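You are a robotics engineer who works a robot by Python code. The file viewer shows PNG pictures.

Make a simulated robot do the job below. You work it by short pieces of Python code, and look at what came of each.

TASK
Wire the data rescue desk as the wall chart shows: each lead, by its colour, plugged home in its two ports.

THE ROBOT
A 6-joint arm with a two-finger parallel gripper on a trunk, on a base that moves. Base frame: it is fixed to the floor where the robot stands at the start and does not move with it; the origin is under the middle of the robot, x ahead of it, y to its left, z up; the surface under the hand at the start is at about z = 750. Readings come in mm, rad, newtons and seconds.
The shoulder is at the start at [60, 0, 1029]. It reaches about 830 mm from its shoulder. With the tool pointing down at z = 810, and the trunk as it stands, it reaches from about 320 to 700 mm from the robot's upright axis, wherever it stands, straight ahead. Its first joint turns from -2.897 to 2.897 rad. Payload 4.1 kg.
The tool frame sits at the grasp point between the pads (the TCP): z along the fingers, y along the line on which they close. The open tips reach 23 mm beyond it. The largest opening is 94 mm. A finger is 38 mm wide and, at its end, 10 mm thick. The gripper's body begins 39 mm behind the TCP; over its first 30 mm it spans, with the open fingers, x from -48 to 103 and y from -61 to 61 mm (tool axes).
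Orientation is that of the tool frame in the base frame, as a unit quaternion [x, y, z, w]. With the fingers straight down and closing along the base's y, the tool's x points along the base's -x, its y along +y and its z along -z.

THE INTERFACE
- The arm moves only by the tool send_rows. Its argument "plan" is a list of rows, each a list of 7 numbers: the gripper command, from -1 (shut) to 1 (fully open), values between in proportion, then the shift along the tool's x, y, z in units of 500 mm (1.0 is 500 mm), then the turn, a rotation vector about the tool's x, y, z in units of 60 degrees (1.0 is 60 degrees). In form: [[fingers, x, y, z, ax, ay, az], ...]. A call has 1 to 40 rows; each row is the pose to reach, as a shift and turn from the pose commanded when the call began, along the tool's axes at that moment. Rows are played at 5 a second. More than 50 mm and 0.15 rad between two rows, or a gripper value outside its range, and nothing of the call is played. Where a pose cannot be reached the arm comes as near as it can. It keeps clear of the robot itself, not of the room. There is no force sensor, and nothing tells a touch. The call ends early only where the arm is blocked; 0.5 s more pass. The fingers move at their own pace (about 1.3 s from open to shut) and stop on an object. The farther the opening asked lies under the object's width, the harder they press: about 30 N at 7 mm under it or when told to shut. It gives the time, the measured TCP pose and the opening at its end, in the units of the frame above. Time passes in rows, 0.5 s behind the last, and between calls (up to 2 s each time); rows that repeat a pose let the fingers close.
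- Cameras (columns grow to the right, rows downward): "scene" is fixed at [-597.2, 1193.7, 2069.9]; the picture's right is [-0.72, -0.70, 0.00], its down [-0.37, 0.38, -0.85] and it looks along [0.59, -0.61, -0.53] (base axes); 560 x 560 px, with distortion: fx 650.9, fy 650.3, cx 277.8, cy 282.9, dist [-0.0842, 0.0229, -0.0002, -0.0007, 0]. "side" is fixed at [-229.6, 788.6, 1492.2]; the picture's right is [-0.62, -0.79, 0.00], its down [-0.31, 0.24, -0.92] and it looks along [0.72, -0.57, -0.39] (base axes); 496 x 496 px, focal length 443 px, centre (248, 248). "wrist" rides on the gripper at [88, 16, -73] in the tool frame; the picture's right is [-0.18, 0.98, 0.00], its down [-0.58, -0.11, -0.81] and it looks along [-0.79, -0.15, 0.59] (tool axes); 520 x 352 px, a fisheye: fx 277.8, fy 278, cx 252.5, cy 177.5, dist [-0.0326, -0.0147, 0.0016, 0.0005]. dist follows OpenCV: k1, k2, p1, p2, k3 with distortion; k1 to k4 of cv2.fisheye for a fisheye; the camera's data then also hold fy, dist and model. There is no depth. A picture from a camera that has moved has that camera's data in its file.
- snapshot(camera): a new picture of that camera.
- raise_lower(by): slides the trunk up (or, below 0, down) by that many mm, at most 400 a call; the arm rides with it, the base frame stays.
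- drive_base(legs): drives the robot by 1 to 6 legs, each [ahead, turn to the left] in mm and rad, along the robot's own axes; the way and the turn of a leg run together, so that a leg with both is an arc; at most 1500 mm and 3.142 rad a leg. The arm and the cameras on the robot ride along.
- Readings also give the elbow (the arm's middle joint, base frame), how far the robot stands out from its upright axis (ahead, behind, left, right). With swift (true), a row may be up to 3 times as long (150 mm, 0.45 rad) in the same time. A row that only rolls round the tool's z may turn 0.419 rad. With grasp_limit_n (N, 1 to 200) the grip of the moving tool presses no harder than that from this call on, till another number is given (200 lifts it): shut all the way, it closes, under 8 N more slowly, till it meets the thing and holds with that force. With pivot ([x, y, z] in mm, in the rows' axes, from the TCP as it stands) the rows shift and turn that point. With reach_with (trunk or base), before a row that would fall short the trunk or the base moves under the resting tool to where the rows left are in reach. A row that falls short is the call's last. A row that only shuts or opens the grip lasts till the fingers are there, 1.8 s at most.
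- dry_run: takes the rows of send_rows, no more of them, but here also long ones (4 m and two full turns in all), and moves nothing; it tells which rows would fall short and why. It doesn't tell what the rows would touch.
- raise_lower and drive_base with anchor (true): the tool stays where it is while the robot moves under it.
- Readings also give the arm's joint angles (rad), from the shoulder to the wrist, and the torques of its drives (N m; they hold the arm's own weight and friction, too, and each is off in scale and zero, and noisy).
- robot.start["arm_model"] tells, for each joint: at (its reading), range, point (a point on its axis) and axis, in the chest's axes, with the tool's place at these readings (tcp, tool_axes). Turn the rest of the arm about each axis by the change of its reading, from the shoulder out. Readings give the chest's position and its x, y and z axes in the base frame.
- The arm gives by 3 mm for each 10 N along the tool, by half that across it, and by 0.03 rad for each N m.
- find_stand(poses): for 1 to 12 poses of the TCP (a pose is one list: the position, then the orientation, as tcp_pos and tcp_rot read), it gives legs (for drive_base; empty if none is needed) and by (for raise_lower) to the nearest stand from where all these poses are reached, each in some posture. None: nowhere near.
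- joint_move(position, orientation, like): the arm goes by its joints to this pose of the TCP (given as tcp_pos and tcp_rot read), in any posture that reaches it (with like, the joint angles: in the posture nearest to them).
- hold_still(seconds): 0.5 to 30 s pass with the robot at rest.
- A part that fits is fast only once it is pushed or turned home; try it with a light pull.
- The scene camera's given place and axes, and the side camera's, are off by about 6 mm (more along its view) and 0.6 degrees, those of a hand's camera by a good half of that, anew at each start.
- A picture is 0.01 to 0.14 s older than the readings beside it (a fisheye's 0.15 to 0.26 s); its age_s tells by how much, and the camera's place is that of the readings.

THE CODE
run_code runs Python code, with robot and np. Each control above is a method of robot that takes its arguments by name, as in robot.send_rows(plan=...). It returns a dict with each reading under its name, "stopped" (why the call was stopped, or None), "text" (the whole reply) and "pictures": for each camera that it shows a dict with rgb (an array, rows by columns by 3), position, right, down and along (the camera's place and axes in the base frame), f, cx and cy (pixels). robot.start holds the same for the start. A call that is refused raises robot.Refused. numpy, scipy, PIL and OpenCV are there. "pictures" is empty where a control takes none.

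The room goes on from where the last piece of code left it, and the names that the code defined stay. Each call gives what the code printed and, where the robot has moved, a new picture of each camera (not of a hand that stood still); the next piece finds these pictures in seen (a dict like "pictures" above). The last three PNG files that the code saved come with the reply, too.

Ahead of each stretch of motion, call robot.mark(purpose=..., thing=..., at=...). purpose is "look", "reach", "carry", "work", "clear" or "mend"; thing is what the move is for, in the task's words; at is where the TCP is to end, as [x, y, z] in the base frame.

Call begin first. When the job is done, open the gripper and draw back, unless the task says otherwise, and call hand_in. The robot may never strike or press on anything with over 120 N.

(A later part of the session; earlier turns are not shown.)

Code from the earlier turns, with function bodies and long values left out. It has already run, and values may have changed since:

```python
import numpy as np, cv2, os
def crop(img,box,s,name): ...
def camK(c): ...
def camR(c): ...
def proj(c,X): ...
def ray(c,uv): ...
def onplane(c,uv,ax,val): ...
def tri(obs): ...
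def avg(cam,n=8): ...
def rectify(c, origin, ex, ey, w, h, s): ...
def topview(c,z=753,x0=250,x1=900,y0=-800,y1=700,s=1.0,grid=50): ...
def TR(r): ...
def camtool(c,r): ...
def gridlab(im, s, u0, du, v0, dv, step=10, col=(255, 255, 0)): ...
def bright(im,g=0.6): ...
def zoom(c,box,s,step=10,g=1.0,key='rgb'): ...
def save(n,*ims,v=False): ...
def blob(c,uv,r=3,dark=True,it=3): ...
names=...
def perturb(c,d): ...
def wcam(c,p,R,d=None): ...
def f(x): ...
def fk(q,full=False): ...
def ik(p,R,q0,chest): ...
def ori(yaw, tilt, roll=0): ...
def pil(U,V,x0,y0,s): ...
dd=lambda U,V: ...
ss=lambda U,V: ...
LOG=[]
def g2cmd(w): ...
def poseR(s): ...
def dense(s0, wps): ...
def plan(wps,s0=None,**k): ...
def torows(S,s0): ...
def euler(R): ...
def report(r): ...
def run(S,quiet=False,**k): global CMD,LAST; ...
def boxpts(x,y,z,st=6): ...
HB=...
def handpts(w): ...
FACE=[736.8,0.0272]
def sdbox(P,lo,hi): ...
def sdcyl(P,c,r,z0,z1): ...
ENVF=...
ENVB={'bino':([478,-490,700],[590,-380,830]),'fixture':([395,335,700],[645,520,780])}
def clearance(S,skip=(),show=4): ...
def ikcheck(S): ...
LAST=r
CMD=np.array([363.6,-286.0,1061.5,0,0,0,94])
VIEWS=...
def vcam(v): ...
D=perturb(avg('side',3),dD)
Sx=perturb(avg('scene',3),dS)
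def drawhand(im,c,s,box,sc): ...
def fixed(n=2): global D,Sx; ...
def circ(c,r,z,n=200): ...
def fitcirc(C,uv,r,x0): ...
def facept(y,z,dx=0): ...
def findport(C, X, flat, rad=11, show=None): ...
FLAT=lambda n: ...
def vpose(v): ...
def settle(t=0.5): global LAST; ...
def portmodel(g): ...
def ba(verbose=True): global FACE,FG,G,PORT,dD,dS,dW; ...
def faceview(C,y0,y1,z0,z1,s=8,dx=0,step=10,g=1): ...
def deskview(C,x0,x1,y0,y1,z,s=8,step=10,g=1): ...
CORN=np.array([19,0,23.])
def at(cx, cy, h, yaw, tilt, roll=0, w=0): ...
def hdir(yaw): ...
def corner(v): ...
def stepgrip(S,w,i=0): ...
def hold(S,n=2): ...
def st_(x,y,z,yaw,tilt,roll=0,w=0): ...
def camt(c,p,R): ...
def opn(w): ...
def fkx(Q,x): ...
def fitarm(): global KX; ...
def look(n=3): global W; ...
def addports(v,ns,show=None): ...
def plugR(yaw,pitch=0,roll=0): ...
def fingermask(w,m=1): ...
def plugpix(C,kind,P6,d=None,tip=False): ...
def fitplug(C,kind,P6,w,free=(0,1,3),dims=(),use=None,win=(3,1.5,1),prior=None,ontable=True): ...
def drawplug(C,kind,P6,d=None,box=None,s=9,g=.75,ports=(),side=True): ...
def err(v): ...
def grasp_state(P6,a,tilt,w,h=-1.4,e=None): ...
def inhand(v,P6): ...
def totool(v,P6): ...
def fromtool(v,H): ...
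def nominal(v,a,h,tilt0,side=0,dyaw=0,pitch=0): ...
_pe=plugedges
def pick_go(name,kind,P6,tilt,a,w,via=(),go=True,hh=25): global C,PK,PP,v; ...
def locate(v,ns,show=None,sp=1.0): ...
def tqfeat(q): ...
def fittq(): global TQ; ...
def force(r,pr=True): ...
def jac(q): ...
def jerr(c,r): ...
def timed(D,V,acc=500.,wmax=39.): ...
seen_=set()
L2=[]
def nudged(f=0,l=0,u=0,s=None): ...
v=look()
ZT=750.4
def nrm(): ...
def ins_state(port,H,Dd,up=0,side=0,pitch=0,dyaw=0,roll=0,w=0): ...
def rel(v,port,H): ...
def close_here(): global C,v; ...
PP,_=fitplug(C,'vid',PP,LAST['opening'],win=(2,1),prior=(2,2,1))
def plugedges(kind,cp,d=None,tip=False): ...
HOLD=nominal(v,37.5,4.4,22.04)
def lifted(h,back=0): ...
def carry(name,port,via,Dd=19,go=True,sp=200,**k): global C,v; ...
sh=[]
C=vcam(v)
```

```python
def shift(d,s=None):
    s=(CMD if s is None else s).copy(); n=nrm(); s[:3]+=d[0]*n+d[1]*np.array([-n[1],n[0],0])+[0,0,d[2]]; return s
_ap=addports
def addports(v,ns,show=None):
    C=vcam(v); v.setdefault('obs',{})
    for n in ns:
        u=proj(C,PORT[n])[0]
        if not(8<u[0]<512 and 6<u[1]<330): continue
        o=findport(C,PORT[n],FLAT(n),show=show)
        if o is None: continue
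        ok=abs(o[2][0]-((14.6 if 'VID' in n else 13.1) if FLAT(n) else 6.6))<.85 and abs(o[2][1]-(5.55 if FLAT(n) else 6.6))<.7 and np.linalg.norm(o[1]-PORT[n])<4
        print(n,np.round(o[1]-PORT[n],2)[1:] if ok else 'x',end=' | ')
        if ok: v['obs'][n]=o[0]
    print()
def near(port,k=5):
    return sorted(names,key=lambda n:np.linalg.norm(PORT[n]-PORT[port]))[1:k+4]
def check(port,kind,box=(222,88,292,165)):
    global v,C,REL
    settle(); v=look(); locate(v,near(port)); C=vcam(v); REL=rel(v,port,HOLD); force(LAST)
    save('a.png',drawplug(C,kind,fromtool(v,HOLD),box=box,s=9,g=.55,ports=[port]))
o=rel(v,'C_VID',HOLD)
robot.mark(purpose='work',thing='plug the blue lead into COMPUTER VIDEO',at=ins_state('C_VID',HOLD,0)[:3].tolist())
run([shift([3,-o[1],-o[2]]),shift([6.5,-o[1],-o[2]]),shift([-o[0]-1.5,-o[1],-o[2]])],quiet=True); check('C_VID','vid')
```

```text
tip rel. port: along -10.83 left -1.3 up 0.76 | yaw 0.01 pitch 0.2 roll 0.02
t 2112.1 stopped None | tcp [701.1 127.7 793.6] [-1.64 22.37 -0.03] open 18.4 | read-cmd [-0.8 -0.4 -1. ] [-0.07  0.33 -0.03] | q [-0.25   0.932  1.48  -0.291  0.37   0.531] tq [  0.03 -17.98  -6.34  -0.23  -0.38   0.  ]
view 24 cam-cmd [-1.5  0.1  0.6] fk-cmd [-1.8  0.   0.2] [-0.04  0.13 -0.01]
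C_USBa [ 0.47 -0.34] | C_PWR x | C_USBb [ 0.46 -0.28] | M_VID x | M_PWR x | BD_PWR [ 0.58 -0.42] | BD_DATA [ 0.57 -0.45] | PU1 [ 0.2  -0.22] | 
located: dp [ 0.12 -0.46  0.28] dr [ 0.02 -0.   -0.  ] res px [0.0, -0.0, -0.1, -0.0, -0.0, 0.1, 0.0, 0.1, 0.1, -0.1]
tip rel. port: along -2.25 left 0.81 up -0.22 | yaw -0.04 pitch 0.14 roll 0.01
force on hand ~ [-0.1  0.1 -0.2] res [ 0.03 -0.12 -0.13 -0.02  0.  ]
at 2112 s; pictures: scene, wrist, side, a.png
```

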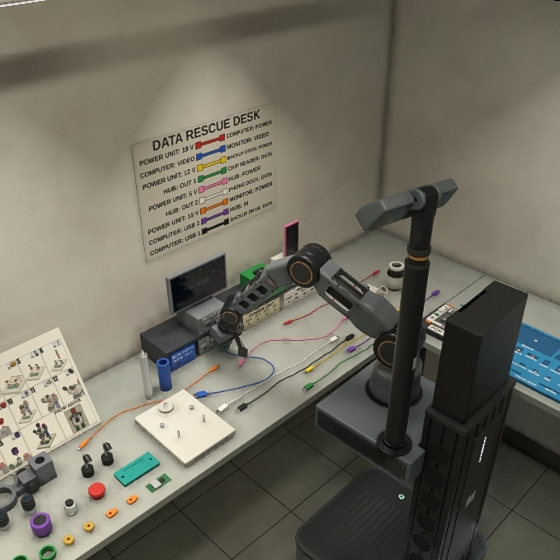

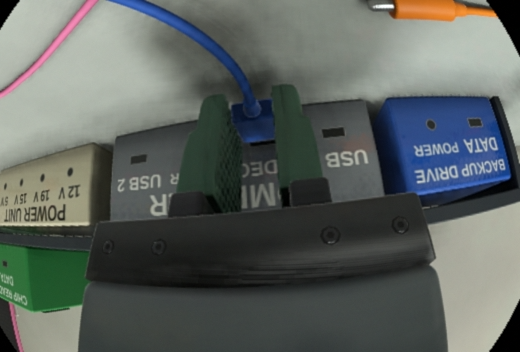

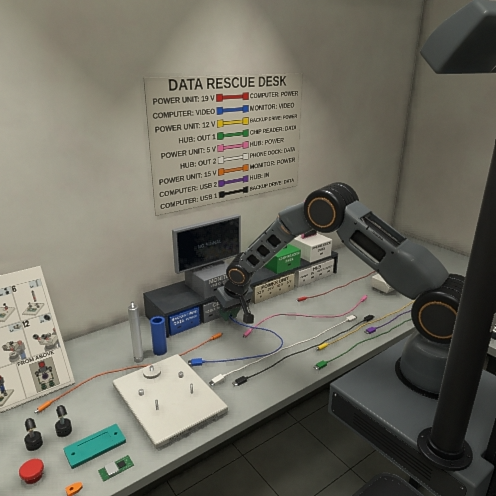

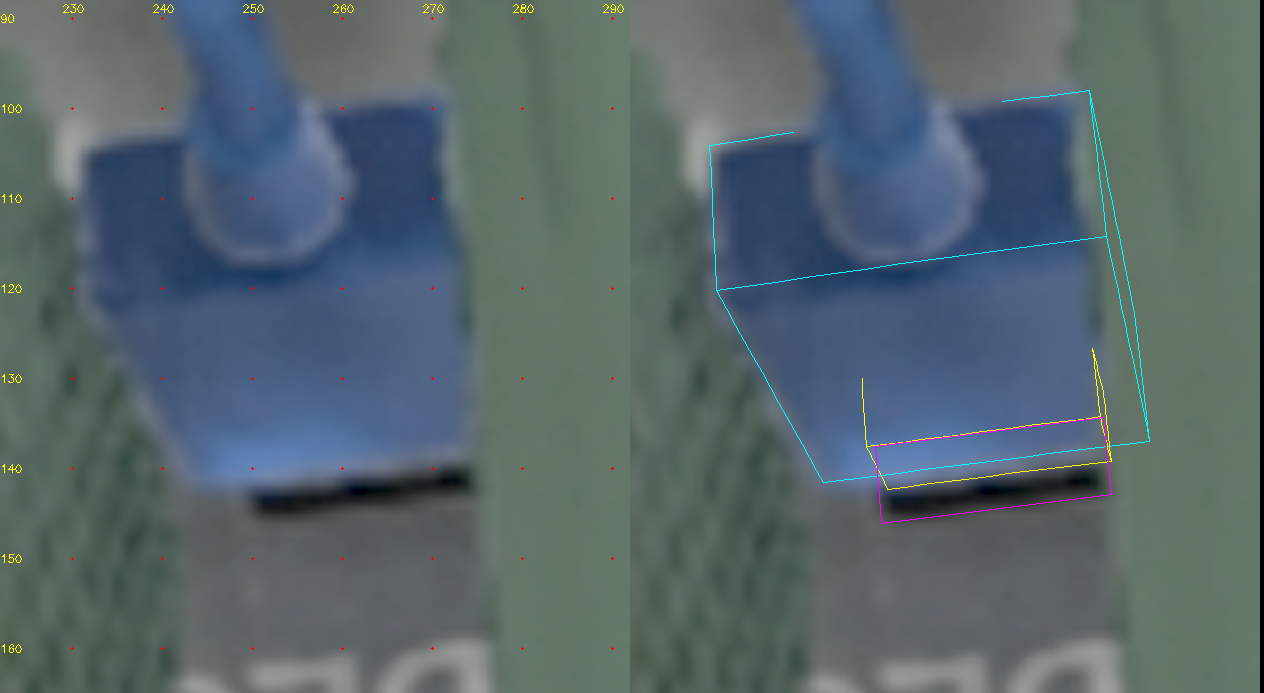

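```python
o=REL
run([shift([1,-o[1]*.8,-o[2]]),shift([3,-o[1]*.8,-o[2]]),shift([-o[0]+3.5,-o[1]*.8,-o[2]])],quiet=True); check('C_VID','vid'); LOG[-1][1]['contact']=LOG[-2][1]['contact']=True
```

```text
t 2113.6 stopped None | tcp [704.4 127.7 795.8] [-1.62 22.01  0.08] open 18.4 | read-cmd [-3.2  0.4  1. ] [-0.04 -0.03  0.08] | q [-0.246  0.944  1.45  -0.271  0.389  0.506] tq [  0.61 -18.38  -7.17  -0.34  -0.84  -0.03]
view 25 cam-cmd [-3.2 -0.3  1.9] fk-cmd [-1.7  0.3  1. ] [ 0.01 -0.03 -0.02]
C_USBa [0.67 0.86] | C_PWR x | C_USBb [1.58 1.09] | M_VID x | M_PWR x | BD_PWR [0.5 0.7] | BD_DATA [0.32 0.65] | PU1 [2.08 1.18] | 
located: dp [-0.85 -0.88 -0.56] dr [ 0.05  0.   -0.04] res px [0.1, -0.0, -0.1, -0.1, -0.1, 0.1, -0.1, 0.1, -0.1, -0.1]
tip rel. port: along 2.52 left -0.01 up -0.1 | yaw -0.03 pitch -0.03 roll 0.03
force on hand ~ [-3.3  0.3  0.7] res [ 0.61 -0.35 -0.88 -0.13 -0.45]
at 2114 s; pictures: scene, wrist, side, a.png
```

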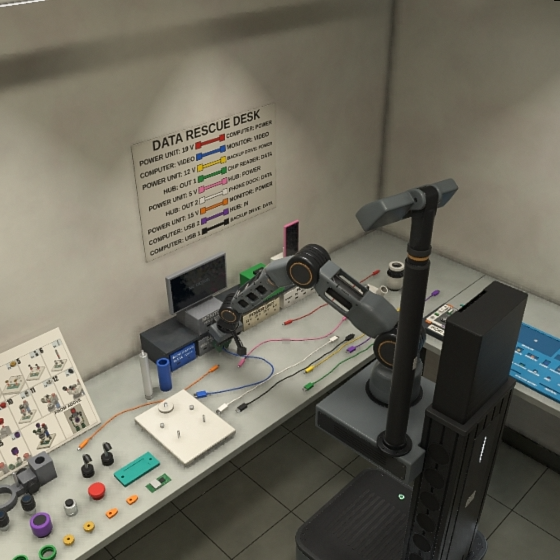

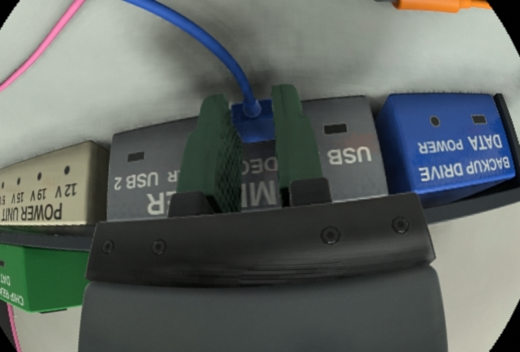

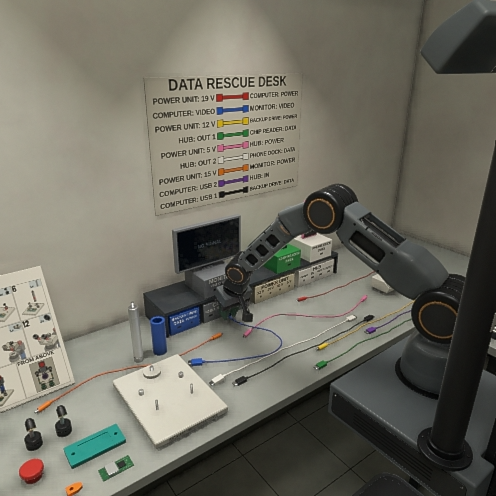

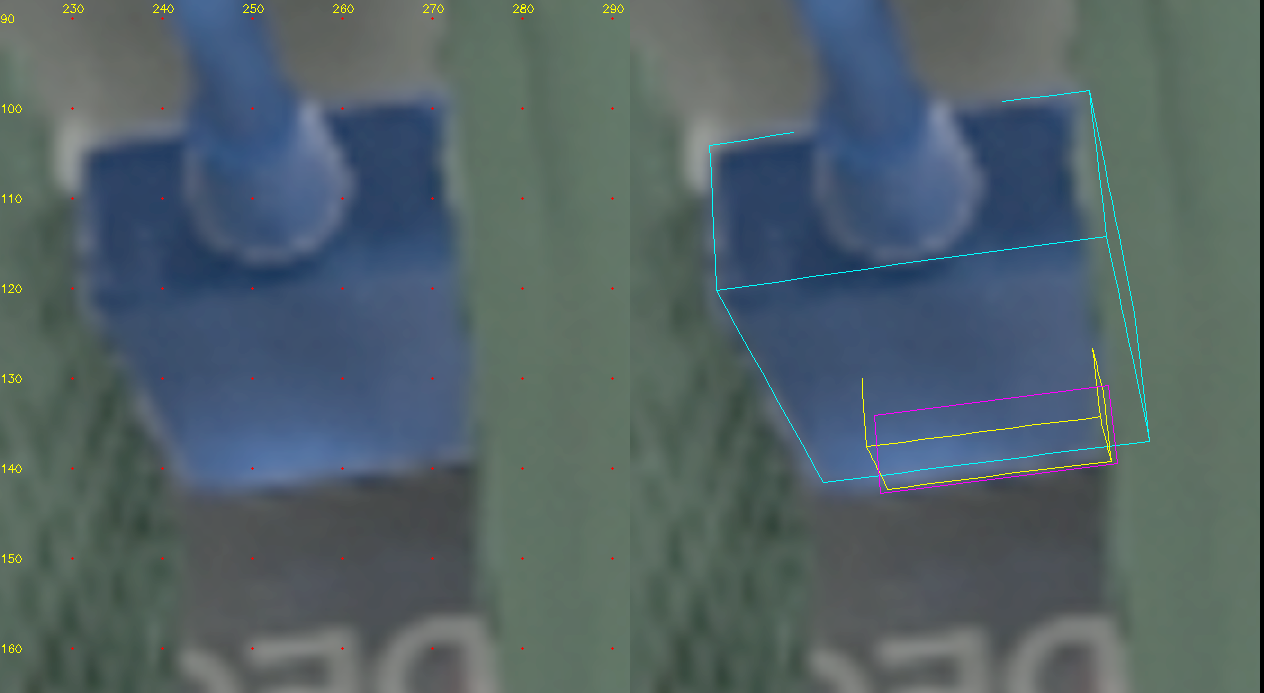

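```python
_ck=check
def check(port,kind,**k):
    _ck(port,kind,**k)
    if REL[0]>-1:
        LOG[-1][1]['contact']=LOG[-2][1]['contact']=True
run([shift([2,0,0]),shift([4,0,0])],quiet=True); check('C_VID','vid')
```

```text
t 2114.8 stopped None | tcp [708.5 127.4 795.6] [-1.64 21.56 -0.04] open 18.4 | read-cmd [-3.1  0.2  0.8] [-0.07 -0.48 -0.04] | q [-0.244  0.953  1.429 -0.255  0.408  0.487] tq [ 1.200e+00 -2.011e+01 -9.940e+00 -5.300e-01 -1.840e+00 -1.000e-02]
view 26 cam-cmd [-3.8  0.6  0.8] fk-cmd [-2.9  0.2  1.1] [ 0.04 -0.49 -0.12]
C_USBa [0.19 0.86] | C_PWR x | C_USBb [1.53 1.04] | M_VID x | M_PWR x | BD_PWR [-0.25  0.71] | BD_DATA [-0.58  0.65] | PU1 [2.25 1.13] | 
located: dp [-1.33 -0.48 -0.31] dr [ 0.05  0.   -0.03] res px [0.1, -0.0, -0.1, -0.1, -0.1, 0.1, -0.0, 0.1, -0.1, -0.1]
tip rel. port: along 4.67 left 0.2 up -0.1 | yaw 0.01 pitch -0.5 roll -0.07
force on hand ~ [-10.1  -0.1   0.5] res [ 1.2  -1.98 -3.61 -0.32 -1.46]
at 2115 s; pictures: scene, wrist, side, a.png
```

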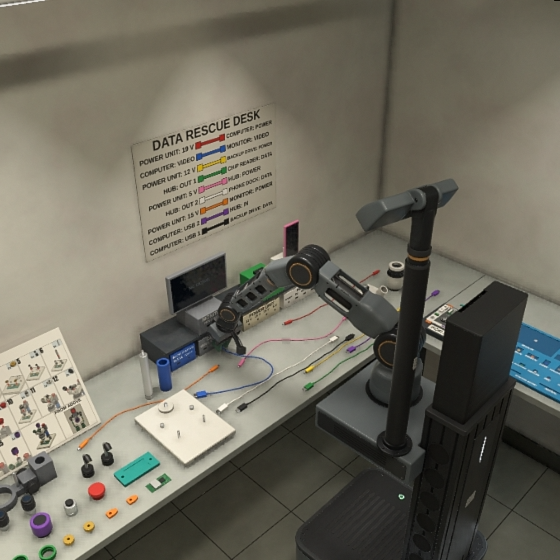

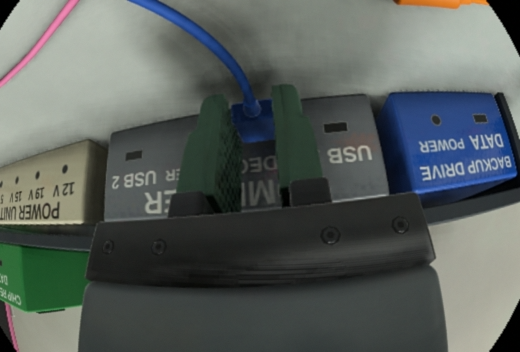

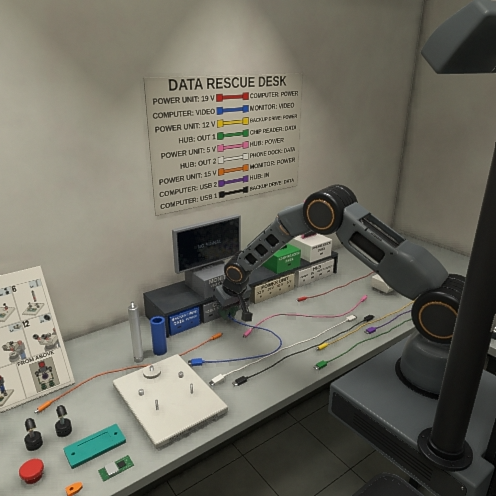

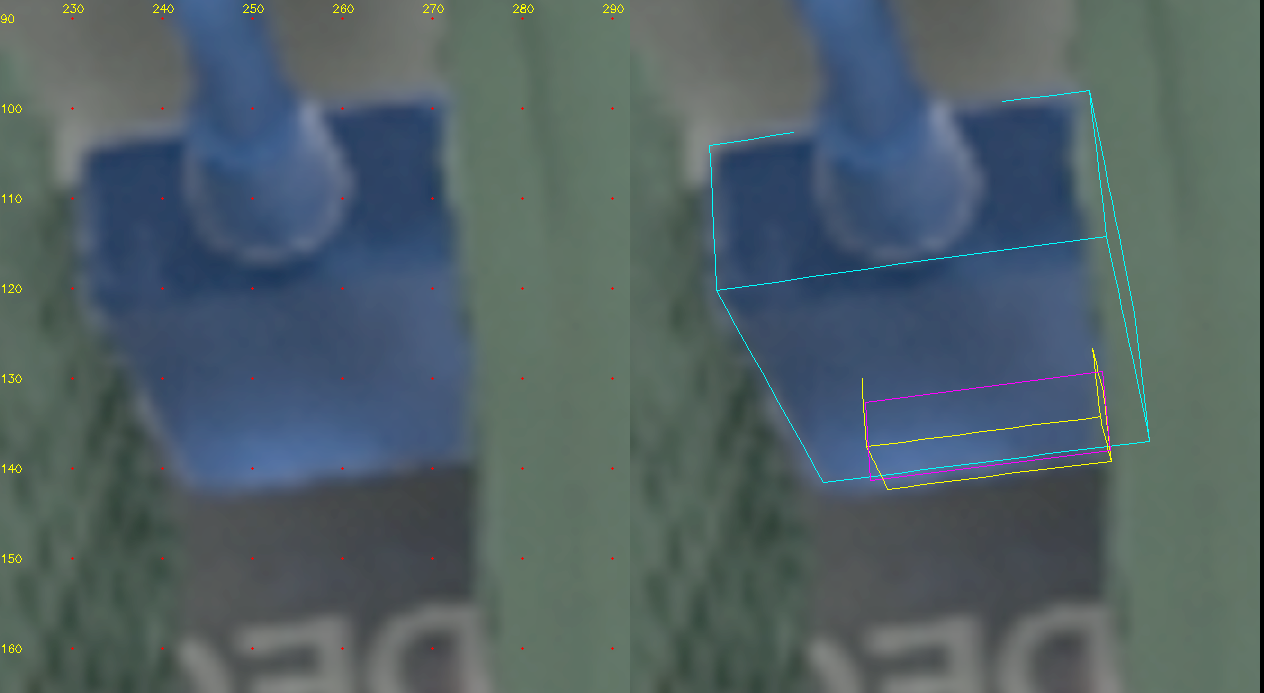

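```python
run([shift([2,0,0]),shift([3.5,0,0]),shift([5,0,0])],quiet=True); check('C_VID','vid')
```

```text
t 2116.0 stopped None | tcp [711.6 127.5 795.6] [-1.64 21.68 -0.04] open 18.4 | read-cmd [-5.   0.4  0.8] [-0.07 -0.36 -0.04] | q [-0.243  0.965  1.407 -0.248  0.417  0.48 ] tq [  1.37 -19.43  -9.48  -0.52  -1.71   0.03]
view 27 cam-cmd [-4.5  0.9  0.6] fk-cmd [-3.8  0.8  0.4] [-0.02 -0.47 -0.07]
C_USBa [0.83 0.  ] | C_PWR x | C_USBb [1.68 0.08] | M_VID x | M_PWR x | BD_PWR [ 0.64 -0.04] | BD_DATA [ 0.44 -0.05] | PU1 [1.9  0.11] | 
located: dp [-0.72 -1.01  0.29] dr [ 0.01 -0.   -0.01] res px [0.1, -0.0, -0.2, -0.0, -0.1, 0.0, -0.0, 0.0, 0.0, -0.1]
tip rel. port: along 9.34 left 0.29 up -0.2 | yaw -0.04 pitch -0.47 roll -0.05
force on hand ~ [-9.8  0.2  1.7] res [ 1.37 -1.17 -3.1  -0.31 -1.33]
at 2116 s; pictures: scene, wrist, side, a.png
```

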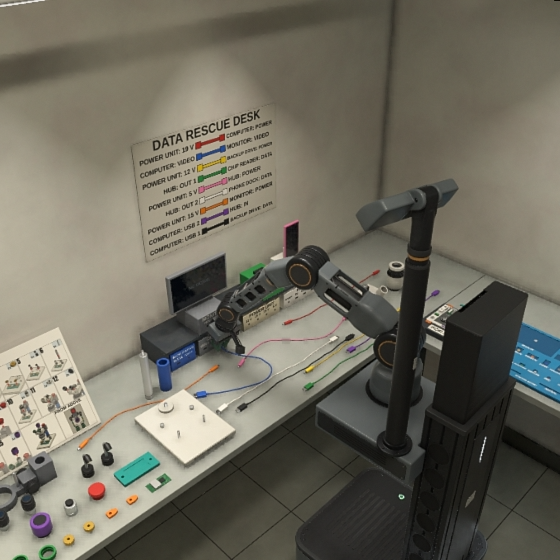

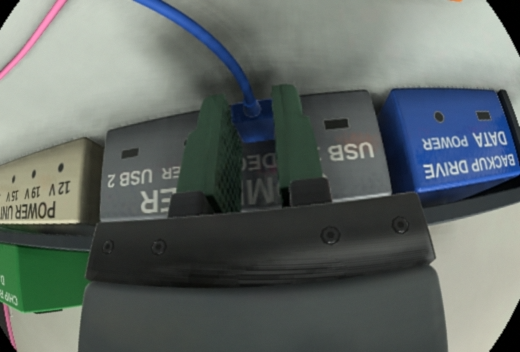

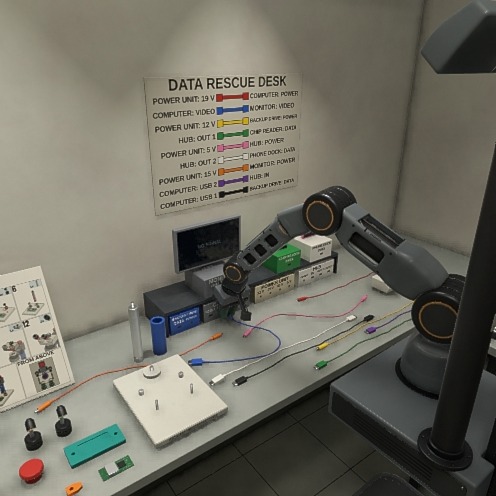

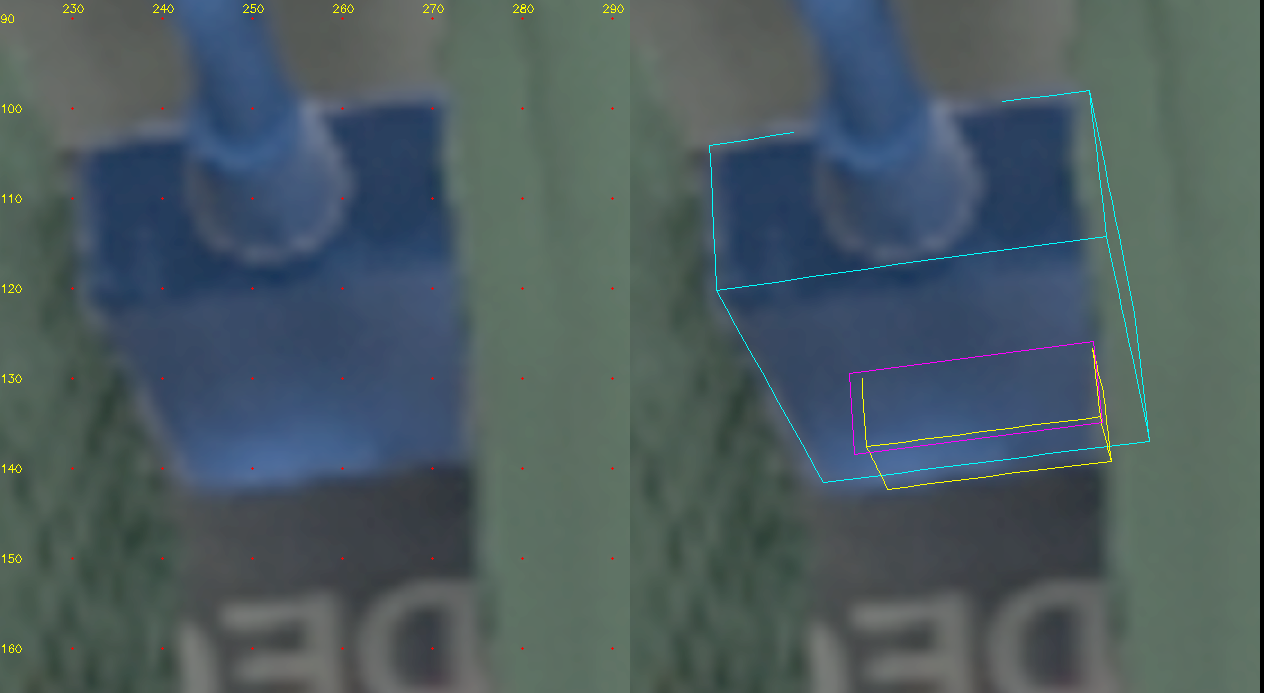

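```python
run([shift([1.3,0,0]),shift([2.6,0,0])],quiet=True); check('C_VID','vid')
```

```text
t 2117.0 stopped None | tcp [711.7 127.5 795.7] [-1.55 21.32 -0.17] open 18.4 | read-cmd [-7.5  0.5  0.9] [ 0.03 -0.72 -0.17] | q [-0.241  0.969  1.4   -0.243  0.424  0.471] tq [  1.9  -19.87 -11.08  -0.58  -2.52   0.07]
view 28 cam-cmd [-7.8  1.   0.7] fk-cmd [-5.7 -0.1 -0.3] [ 0.07 -0.72 -0.19]
C_USBa [-0.22 -0.5 ] | C_PWR x | C_USBb [ 1.22 -0.22] | M_VID x | M_PWR x | BD_PWR [-0.66 -0.68] | BD_DATA [-1.01 -0.74] | PU1 [ 1.91 -0.08] | 
located: dp [-1.32 -0.1   1.03] dr [ 0.07 -0.   -0.04] res px [0.2, -0.0, -0.1, -0.1, -0.1, 0.1, -0.0, 0.1, -0.0, -0.1]
tip rel. port: along 9.4 left 0.27 up -0.23 | yaw 0.03 pitch -0.72 roll -0.11
force on hand ~ [-15.5  -0.1   3.3] res [ 1.9  -1.57 -4.69 -0.37 -2.14]
at 2117 s; pictures: scene, wrist, side, a.png
```

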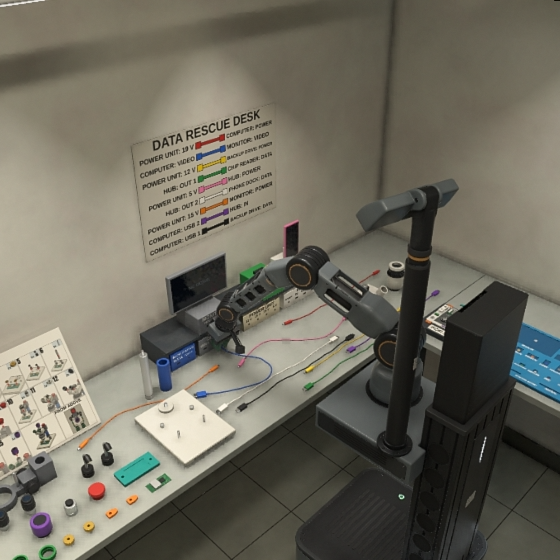

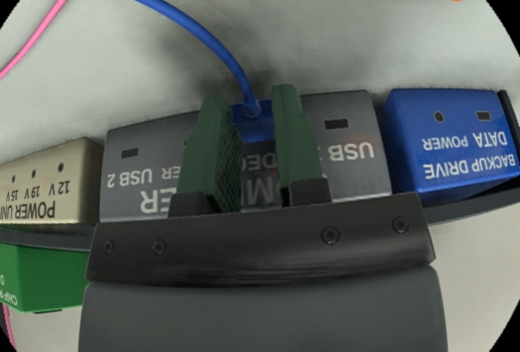

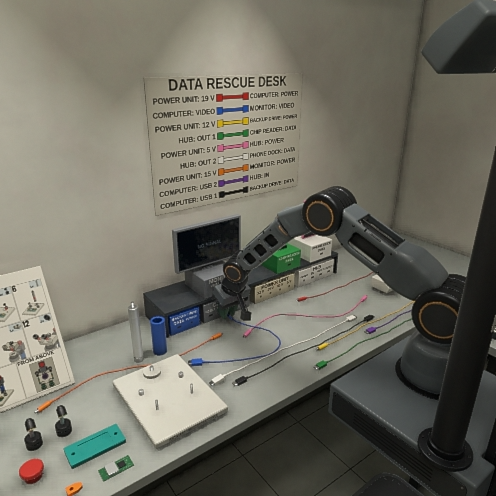

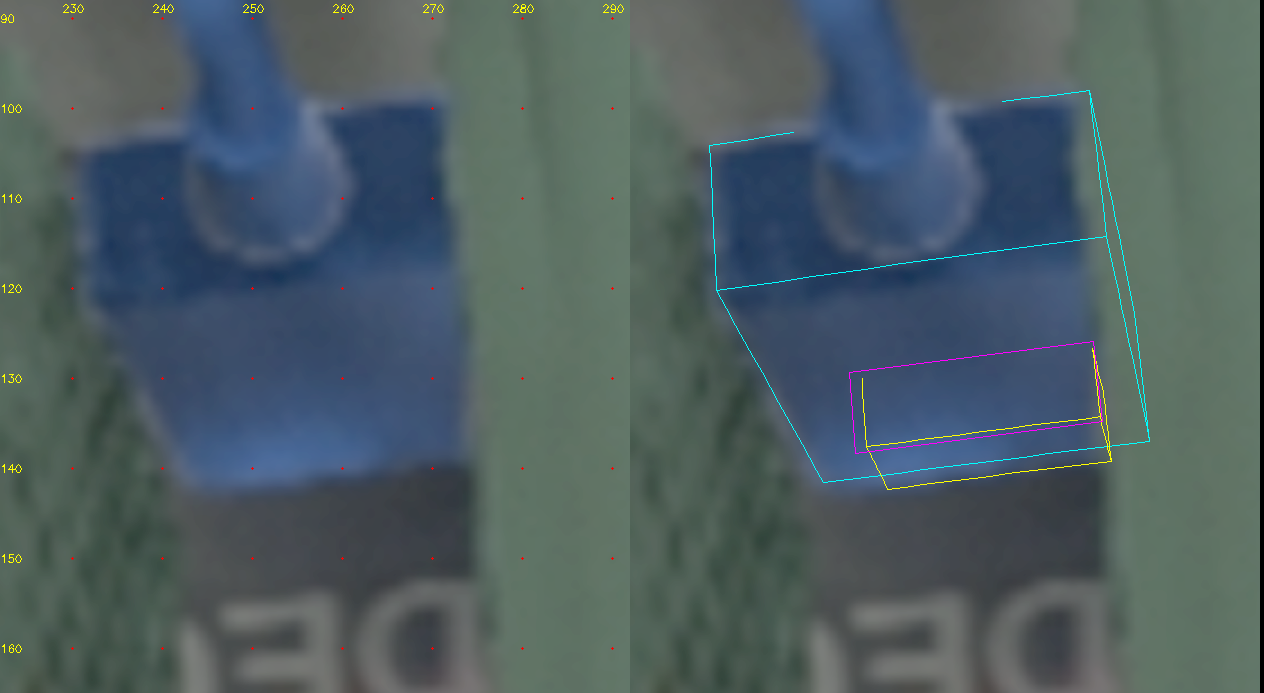

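```python
run([shift([-3.5,0,0]),shift([-7.2,0,0])],quiet=True); check('C_VID','vid'); fixed(1)
save('b.png',topview(Sx,754,330,800,-450,450,1.5))
```

```text
t 2118.2 stopped None | tcp [711.5 127.4 795.5] [-1.51 22.01  0.06] open 18.4 | read-cmd [-0.5  0.2  0.7] [ 0.07 -0.03  0.06] | q [-0.243  0.96   1.417 -0.257  0.405  0.487] tq [  0.1  -19.32  -7.84  -0.33  -0.64   0.05]
view 29 cam-cmd [0.2 0.9 1.4] fk-cmd [0.2 0.4 0.9] [ 0.1  -0.05 -0.04]
C_USBa [0.71 0.55] | C_PWR x | C_USBb [1.24 0.81] | M_VID x | M_PWR x | BD_PWR [0.83 0.39] | BD_DATA [0.83 0.3 ] | PU1 [1.44 0.94] | 
located: dp [-0.32 -0.87 -0.48] dr [ 0.06 -0.   -0.04] res px [0.2, -0.0, -0.1, -0.1, -0.1, 0.1, -0.1, 0.1, -0.0, -0.1]
tip rel. port: along 9.38 left 0.25 up -0.1 | yaw 0.05 pitch -0.05 roll 0.02
force on hand ~ [-1.9 -0.1 -1.5] res [ 0.1  -1.1  -1.46 -0.12 -0.25]
at 2118 s; pictures: scene, wrist, side, a.png, b.png
```

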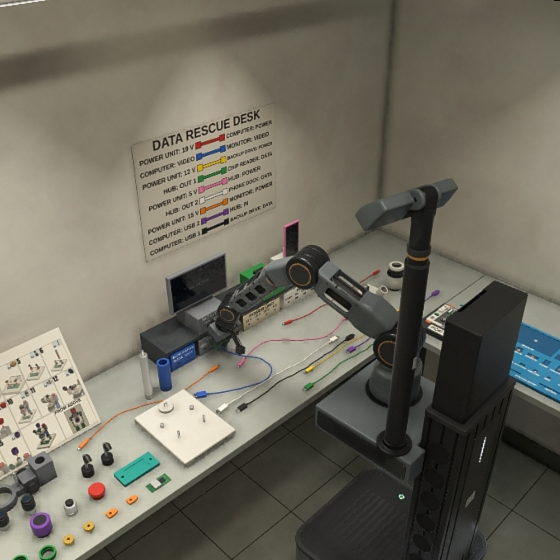

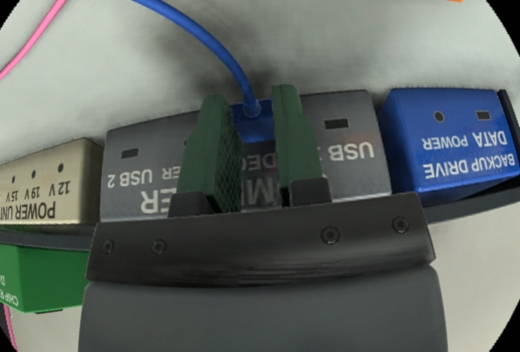

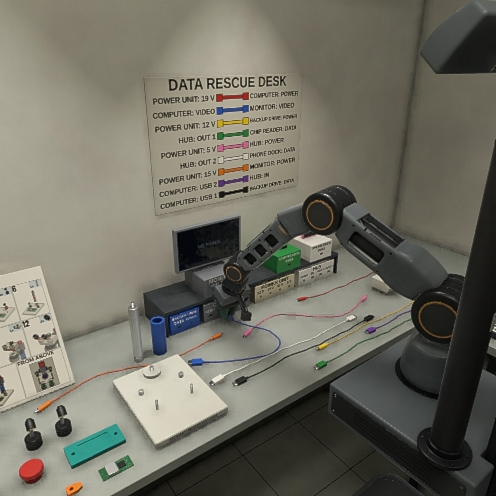

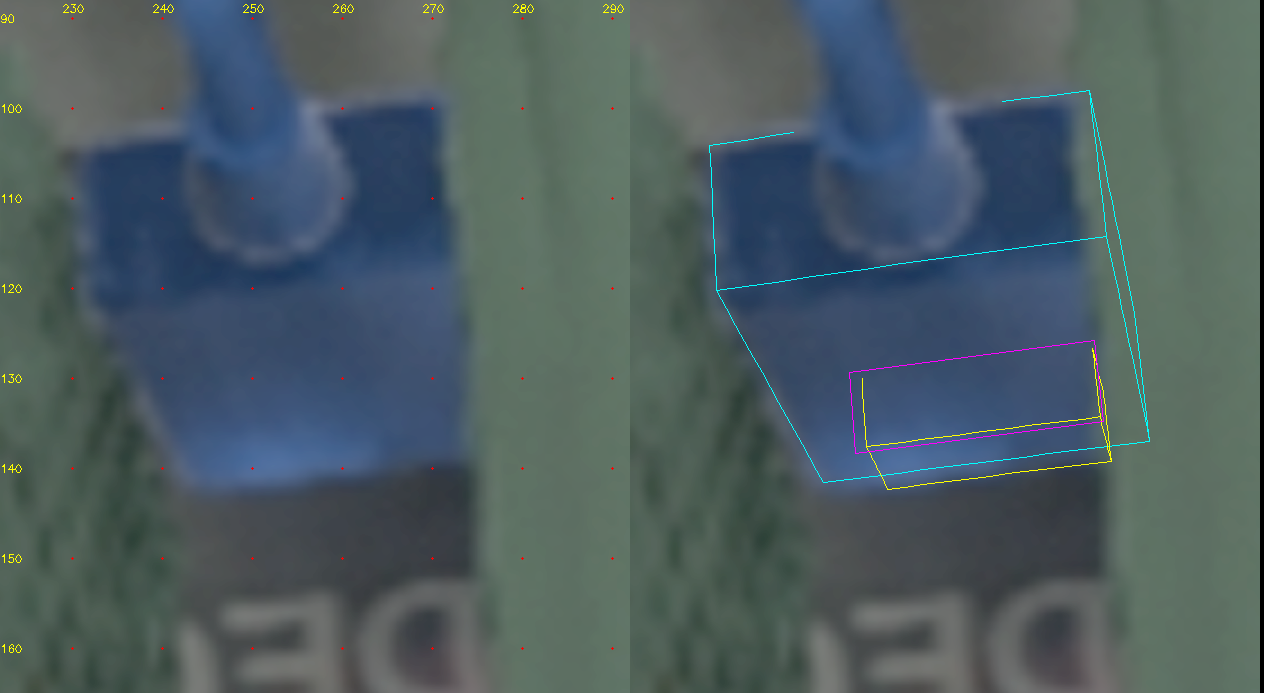

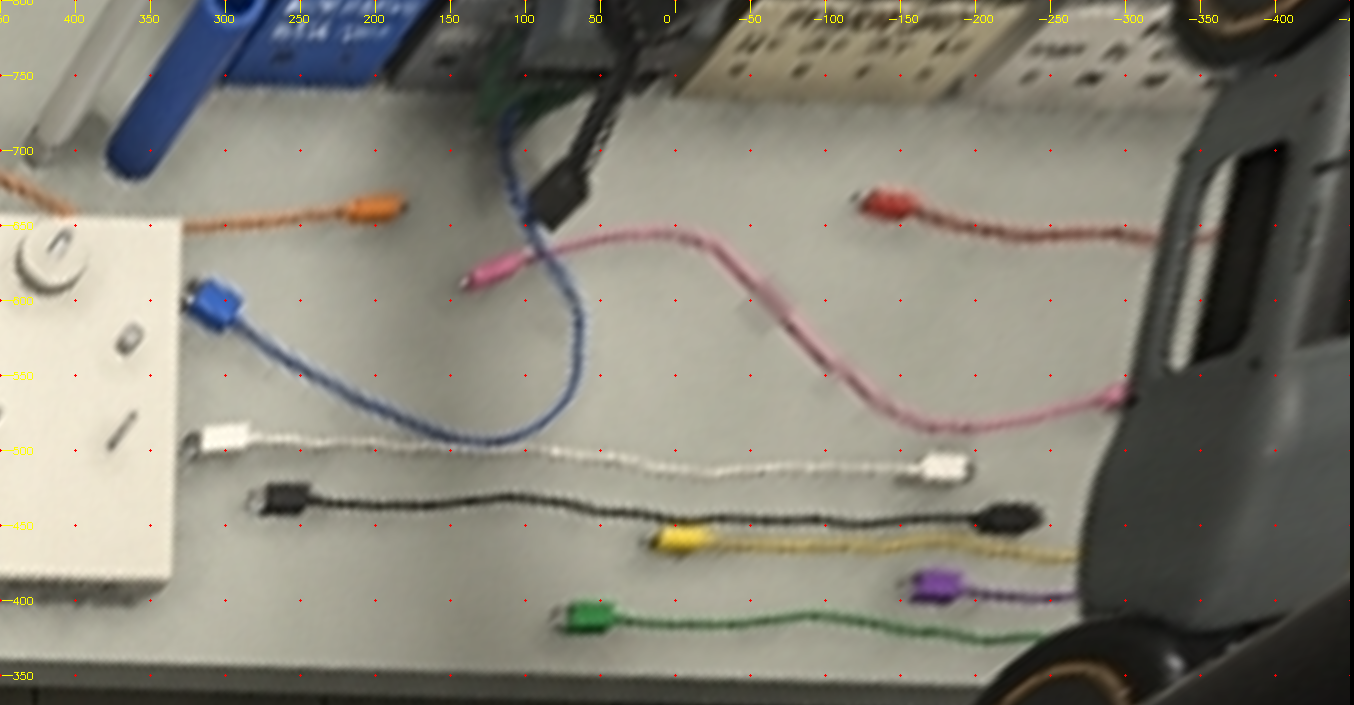

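```python
run([shift([-2.3,0,0])],quiet=True); check('C_VID','vid'); assert REL[0]>8.9
Cv=vcam(VIEWS[19]); PR,_=fitplug(Cv,'bar',[667,-124,ZT+5.5,80,0,0],36,win=(5,3,1),use=('sidea','sideb','front','rear'))
save('b.png',drawplug(Cv,'bar',PR,s=9))
```

```text
t 2119.2 stopped None | tcp [711.3 127.4 795.3] [-1.64 22.26 -0.03] open 18.4 | read-cmd [1.6 0.2 0.5] [-0.07  0.22 -0.03] | q [-0.243  0.956  1.426 -0.267  0.394  0.501] tq [ -0.8  -18.68  -4.9   -0.03   0.47   0.04]
view 30 cam-cmd [1.2 0.2 0.5] fk-cmd [2.  0.  1.2] [-0.12  0.34  0.08]
C_USBa [0.35 0.95] | C_PWR x | C_USBb [0.54 0.98] | M_VID x | M_PWR x | BD_PWR [0.52 0.88] | BD_DATA [0.47 0.87] | PU1 [0.19 1.  ] | 
located: dp [ 0.03 -0.41 -0.95] dr [ 0.01  0.   -0.  ] res px [0.1, -0.0, -0.2, 0.0, -0.1, 0.0, 0.0, 0.0, 0.1, -0.1]
tip rel. port: along 9.34 left 0.27 up -0.05 | yaw -0.13 pitch 0.34 roll 0.09
force on hand ~ [ 7.2  0.2 -3.6] res [-0.8  -0.51  1.47  0.18  0.87]
plug [ 664.45 -123.16  755.9    77.99    0.      0.  ] {} {'sidea': (12, -0.04), 'sideb': (12, 0.16), 'rear': (4, -0.46), 'front': (13, 0.07)}
at 2119 s; pictures: scene, wrist, side, a.png, b.png
```

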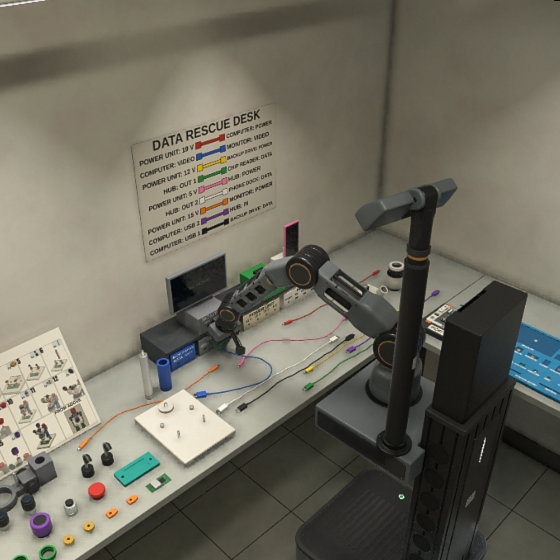

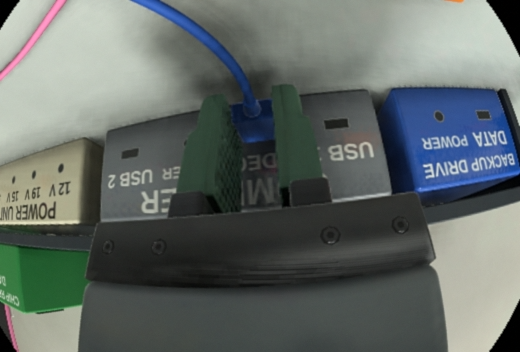

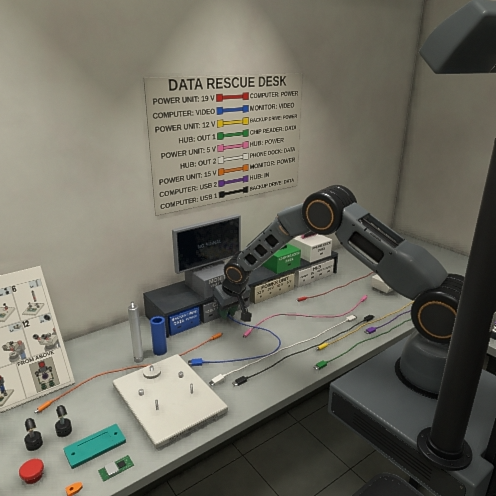

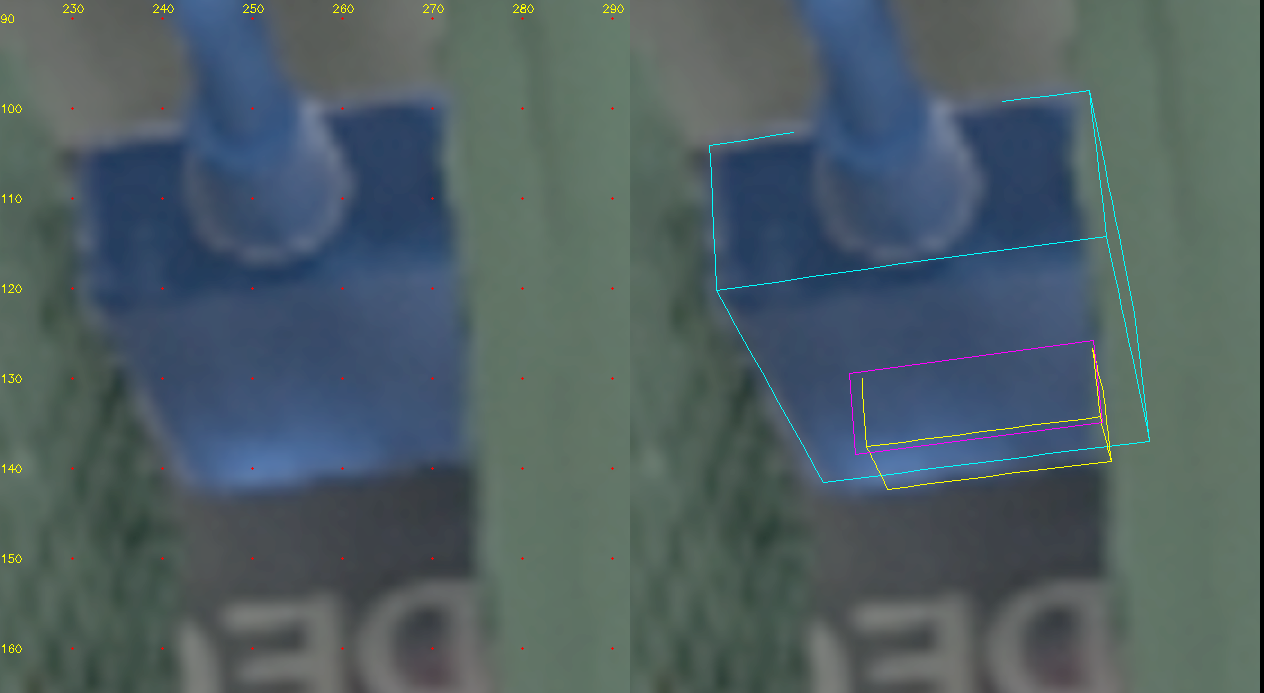

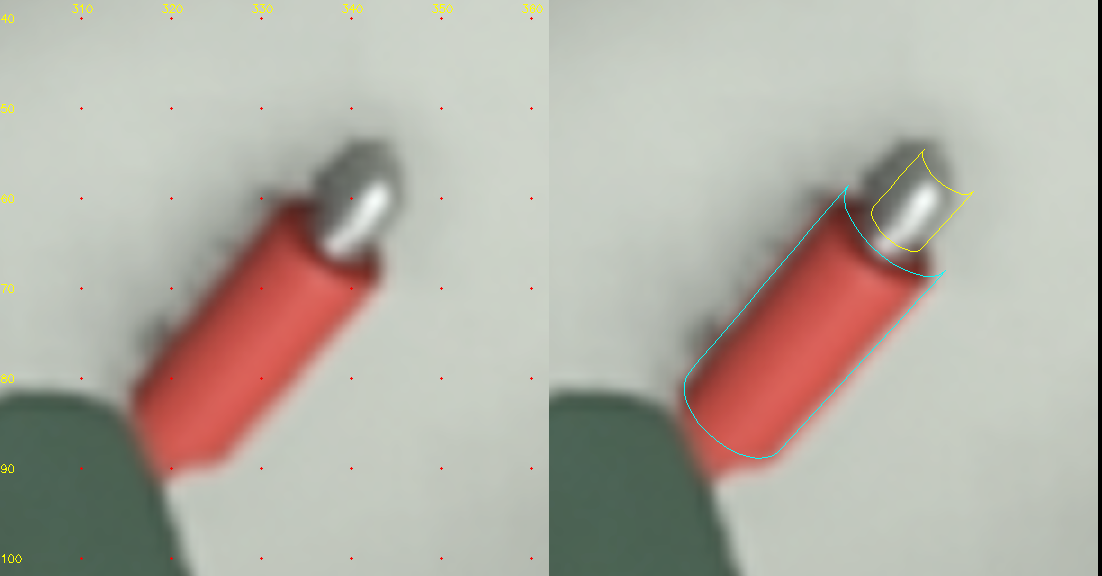

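```python
import inspect
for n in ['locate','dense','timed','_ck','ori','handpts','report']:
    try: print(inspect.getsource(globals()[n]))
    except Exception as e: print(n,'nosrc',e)
print(ENVF,ENVB,CORN,HB)
fixed(3)
save('a.png',bright(topview(Sx,754,330,800,-720,720,1.1),.85))
save('b.png',zoom(D,(60,150,496,420),3.2,0,.85))
```

```text
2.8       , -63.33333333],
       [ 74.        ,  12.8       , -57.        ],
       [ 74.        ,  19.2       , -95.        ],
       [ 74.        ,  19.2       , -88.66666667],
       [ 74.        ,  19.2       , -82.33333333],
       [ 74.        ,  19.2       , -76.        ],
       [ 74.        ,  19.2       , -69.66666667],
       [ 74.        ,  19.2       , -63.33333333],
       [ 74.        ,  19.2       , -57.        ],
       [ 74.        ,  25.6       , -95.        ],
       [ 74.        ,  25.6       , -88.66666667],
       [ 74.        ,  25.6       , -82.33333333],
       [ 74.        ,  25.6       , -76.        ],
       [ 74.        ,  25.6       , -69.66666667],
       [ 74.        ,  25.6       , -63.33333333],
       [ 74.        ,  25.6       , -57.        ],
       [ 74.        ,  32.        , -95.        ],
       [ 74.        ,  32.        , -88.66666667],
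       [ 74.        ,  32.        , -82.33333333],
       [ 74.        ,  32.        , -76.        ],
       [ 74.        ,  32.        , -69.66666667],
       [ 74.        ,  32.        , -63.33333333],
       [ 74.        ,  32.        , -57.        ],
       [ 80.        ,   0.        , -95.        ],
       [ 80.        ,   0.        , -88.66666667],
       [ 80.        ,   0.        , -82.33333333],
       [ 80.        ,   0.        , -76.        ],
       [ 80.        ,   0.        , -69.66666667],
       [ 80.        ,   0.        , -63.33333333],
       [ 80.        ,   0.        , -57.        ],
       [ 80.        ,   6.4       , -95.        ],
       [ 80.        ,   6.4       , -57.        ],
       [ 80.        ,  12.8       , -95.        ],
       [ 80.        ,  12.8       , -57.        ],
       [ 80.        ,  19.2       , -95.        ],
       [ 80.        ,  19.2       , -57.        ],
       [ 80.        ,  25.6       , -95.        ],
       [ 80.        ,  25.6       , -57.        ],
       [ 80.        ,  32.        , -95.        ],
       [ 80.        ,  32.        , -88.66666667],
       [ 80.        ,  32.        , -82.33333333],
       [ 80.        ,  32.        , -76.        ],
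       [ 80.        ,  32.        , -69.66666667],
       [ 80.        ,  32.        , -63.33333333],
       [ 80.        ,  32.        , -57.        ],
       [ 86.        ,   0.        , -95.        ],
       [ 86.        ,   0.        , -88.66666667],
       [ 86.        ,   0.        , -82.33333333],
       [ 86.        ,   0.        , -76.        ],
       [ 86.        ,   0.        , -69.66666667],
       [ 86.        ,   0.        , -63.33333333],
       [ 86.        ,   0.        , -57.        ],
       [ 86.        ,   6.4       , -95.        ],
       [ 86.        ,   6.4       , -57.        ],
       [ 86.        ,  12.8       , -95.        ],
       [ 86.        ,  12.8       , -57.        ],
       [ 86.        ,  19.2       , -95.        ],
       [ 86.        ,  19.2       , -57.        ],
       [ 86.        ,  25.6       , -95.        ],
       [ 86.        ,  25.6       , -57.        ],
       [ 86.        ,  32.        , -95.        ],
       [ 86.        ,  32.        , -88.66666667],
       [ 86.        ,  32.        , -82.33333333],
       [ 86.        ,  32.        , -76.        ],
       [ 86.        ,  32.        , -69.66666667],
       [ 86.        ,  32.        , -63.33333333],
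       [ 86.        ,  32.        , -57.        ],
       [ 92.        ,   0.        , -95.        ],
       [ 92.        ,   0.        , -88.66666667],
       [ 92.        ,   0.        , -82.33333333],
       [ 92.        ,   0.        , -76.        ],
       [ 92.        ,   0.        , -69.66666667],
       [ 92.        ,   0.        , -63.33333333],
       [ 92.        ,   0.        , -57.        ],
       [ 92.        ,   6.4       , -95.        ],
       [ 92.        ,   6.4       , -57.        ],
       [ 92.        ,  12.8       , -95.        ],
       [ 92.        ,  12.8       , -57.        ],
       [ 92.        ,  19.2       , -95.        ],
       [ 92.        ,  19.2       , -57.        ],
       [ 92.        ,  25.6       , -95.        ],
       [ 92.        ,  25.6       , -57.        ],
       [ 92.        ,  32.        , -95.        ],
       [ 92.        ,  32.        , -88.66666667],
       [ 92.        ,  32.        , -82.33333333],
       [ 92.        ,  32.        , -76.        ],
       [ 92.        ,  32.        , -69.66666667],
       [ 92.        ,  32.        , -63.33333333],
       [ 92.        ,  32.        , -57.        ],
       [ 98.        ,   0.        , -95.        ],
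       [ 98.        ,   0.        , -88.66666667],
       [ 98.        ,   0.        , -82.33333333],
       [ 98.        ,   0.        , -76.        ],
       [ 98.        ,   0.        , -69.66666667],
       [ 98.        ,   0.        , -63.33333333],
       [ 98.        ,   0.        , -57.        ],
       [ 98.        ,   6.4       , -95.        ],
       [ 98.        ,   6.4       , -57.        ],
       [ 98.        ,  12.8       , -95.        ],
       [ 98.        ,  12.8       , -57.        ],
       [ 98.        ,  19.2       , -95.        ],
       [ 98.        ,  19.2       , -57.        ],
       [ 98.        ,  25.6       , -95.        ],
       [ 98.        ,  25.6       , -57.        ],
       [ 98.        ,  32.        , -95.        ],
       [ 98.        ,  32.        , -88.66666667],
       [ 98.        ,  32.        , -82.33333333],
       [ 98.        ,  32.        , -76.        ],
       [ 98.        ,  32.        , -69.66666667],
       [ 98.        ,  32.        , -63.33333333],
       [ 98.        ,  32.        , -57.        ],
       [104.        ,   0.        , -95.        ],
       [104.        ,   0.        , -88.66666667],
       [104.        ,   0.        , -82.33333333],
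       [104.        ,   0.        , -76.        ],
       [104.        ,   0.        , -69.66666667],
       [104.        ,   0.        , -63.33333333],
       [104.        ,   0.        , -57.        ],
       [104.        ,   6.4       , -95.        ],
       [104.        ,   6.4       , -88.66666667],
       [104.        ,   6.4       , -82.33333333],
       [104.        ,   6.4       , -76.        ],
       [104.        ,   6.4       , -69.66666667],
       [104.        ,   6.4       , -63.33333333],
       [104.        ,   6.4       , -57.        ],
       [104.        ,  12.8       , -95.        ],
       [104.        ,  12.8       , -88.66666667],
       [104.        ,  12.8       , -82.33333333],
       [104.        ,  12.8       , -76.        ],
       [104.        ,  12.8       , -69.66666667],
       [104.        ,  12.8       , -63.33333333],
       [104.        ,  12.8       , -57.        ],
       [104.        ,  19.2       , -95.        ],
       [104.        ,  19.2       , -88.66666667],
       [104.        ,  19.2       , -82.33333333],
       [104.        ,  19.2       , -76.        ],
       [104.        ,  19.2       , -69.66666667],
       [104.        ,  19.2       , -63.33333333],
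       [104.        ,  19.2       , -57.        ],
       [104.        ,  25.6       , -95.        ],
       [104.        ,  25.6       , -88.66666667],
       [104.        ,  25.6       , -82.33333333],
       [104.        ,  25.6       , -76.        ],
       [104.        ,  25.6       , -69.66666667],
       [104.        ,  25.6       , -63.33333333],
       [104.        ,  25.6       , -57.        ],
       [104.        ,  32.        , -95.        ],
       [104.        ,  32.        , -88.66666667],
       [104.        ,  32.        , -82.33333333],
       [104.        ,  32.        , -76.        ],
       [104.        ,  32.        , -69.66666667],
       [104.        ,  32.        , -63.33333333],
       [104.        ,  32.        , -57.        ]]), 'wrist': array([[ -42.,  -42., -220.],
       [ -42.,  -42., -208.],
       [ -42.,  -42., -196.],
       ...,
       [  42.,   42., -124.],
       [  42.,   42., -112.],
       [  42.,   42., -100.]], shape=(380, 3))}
at 2119 s; pictures: a.png, b.png
```

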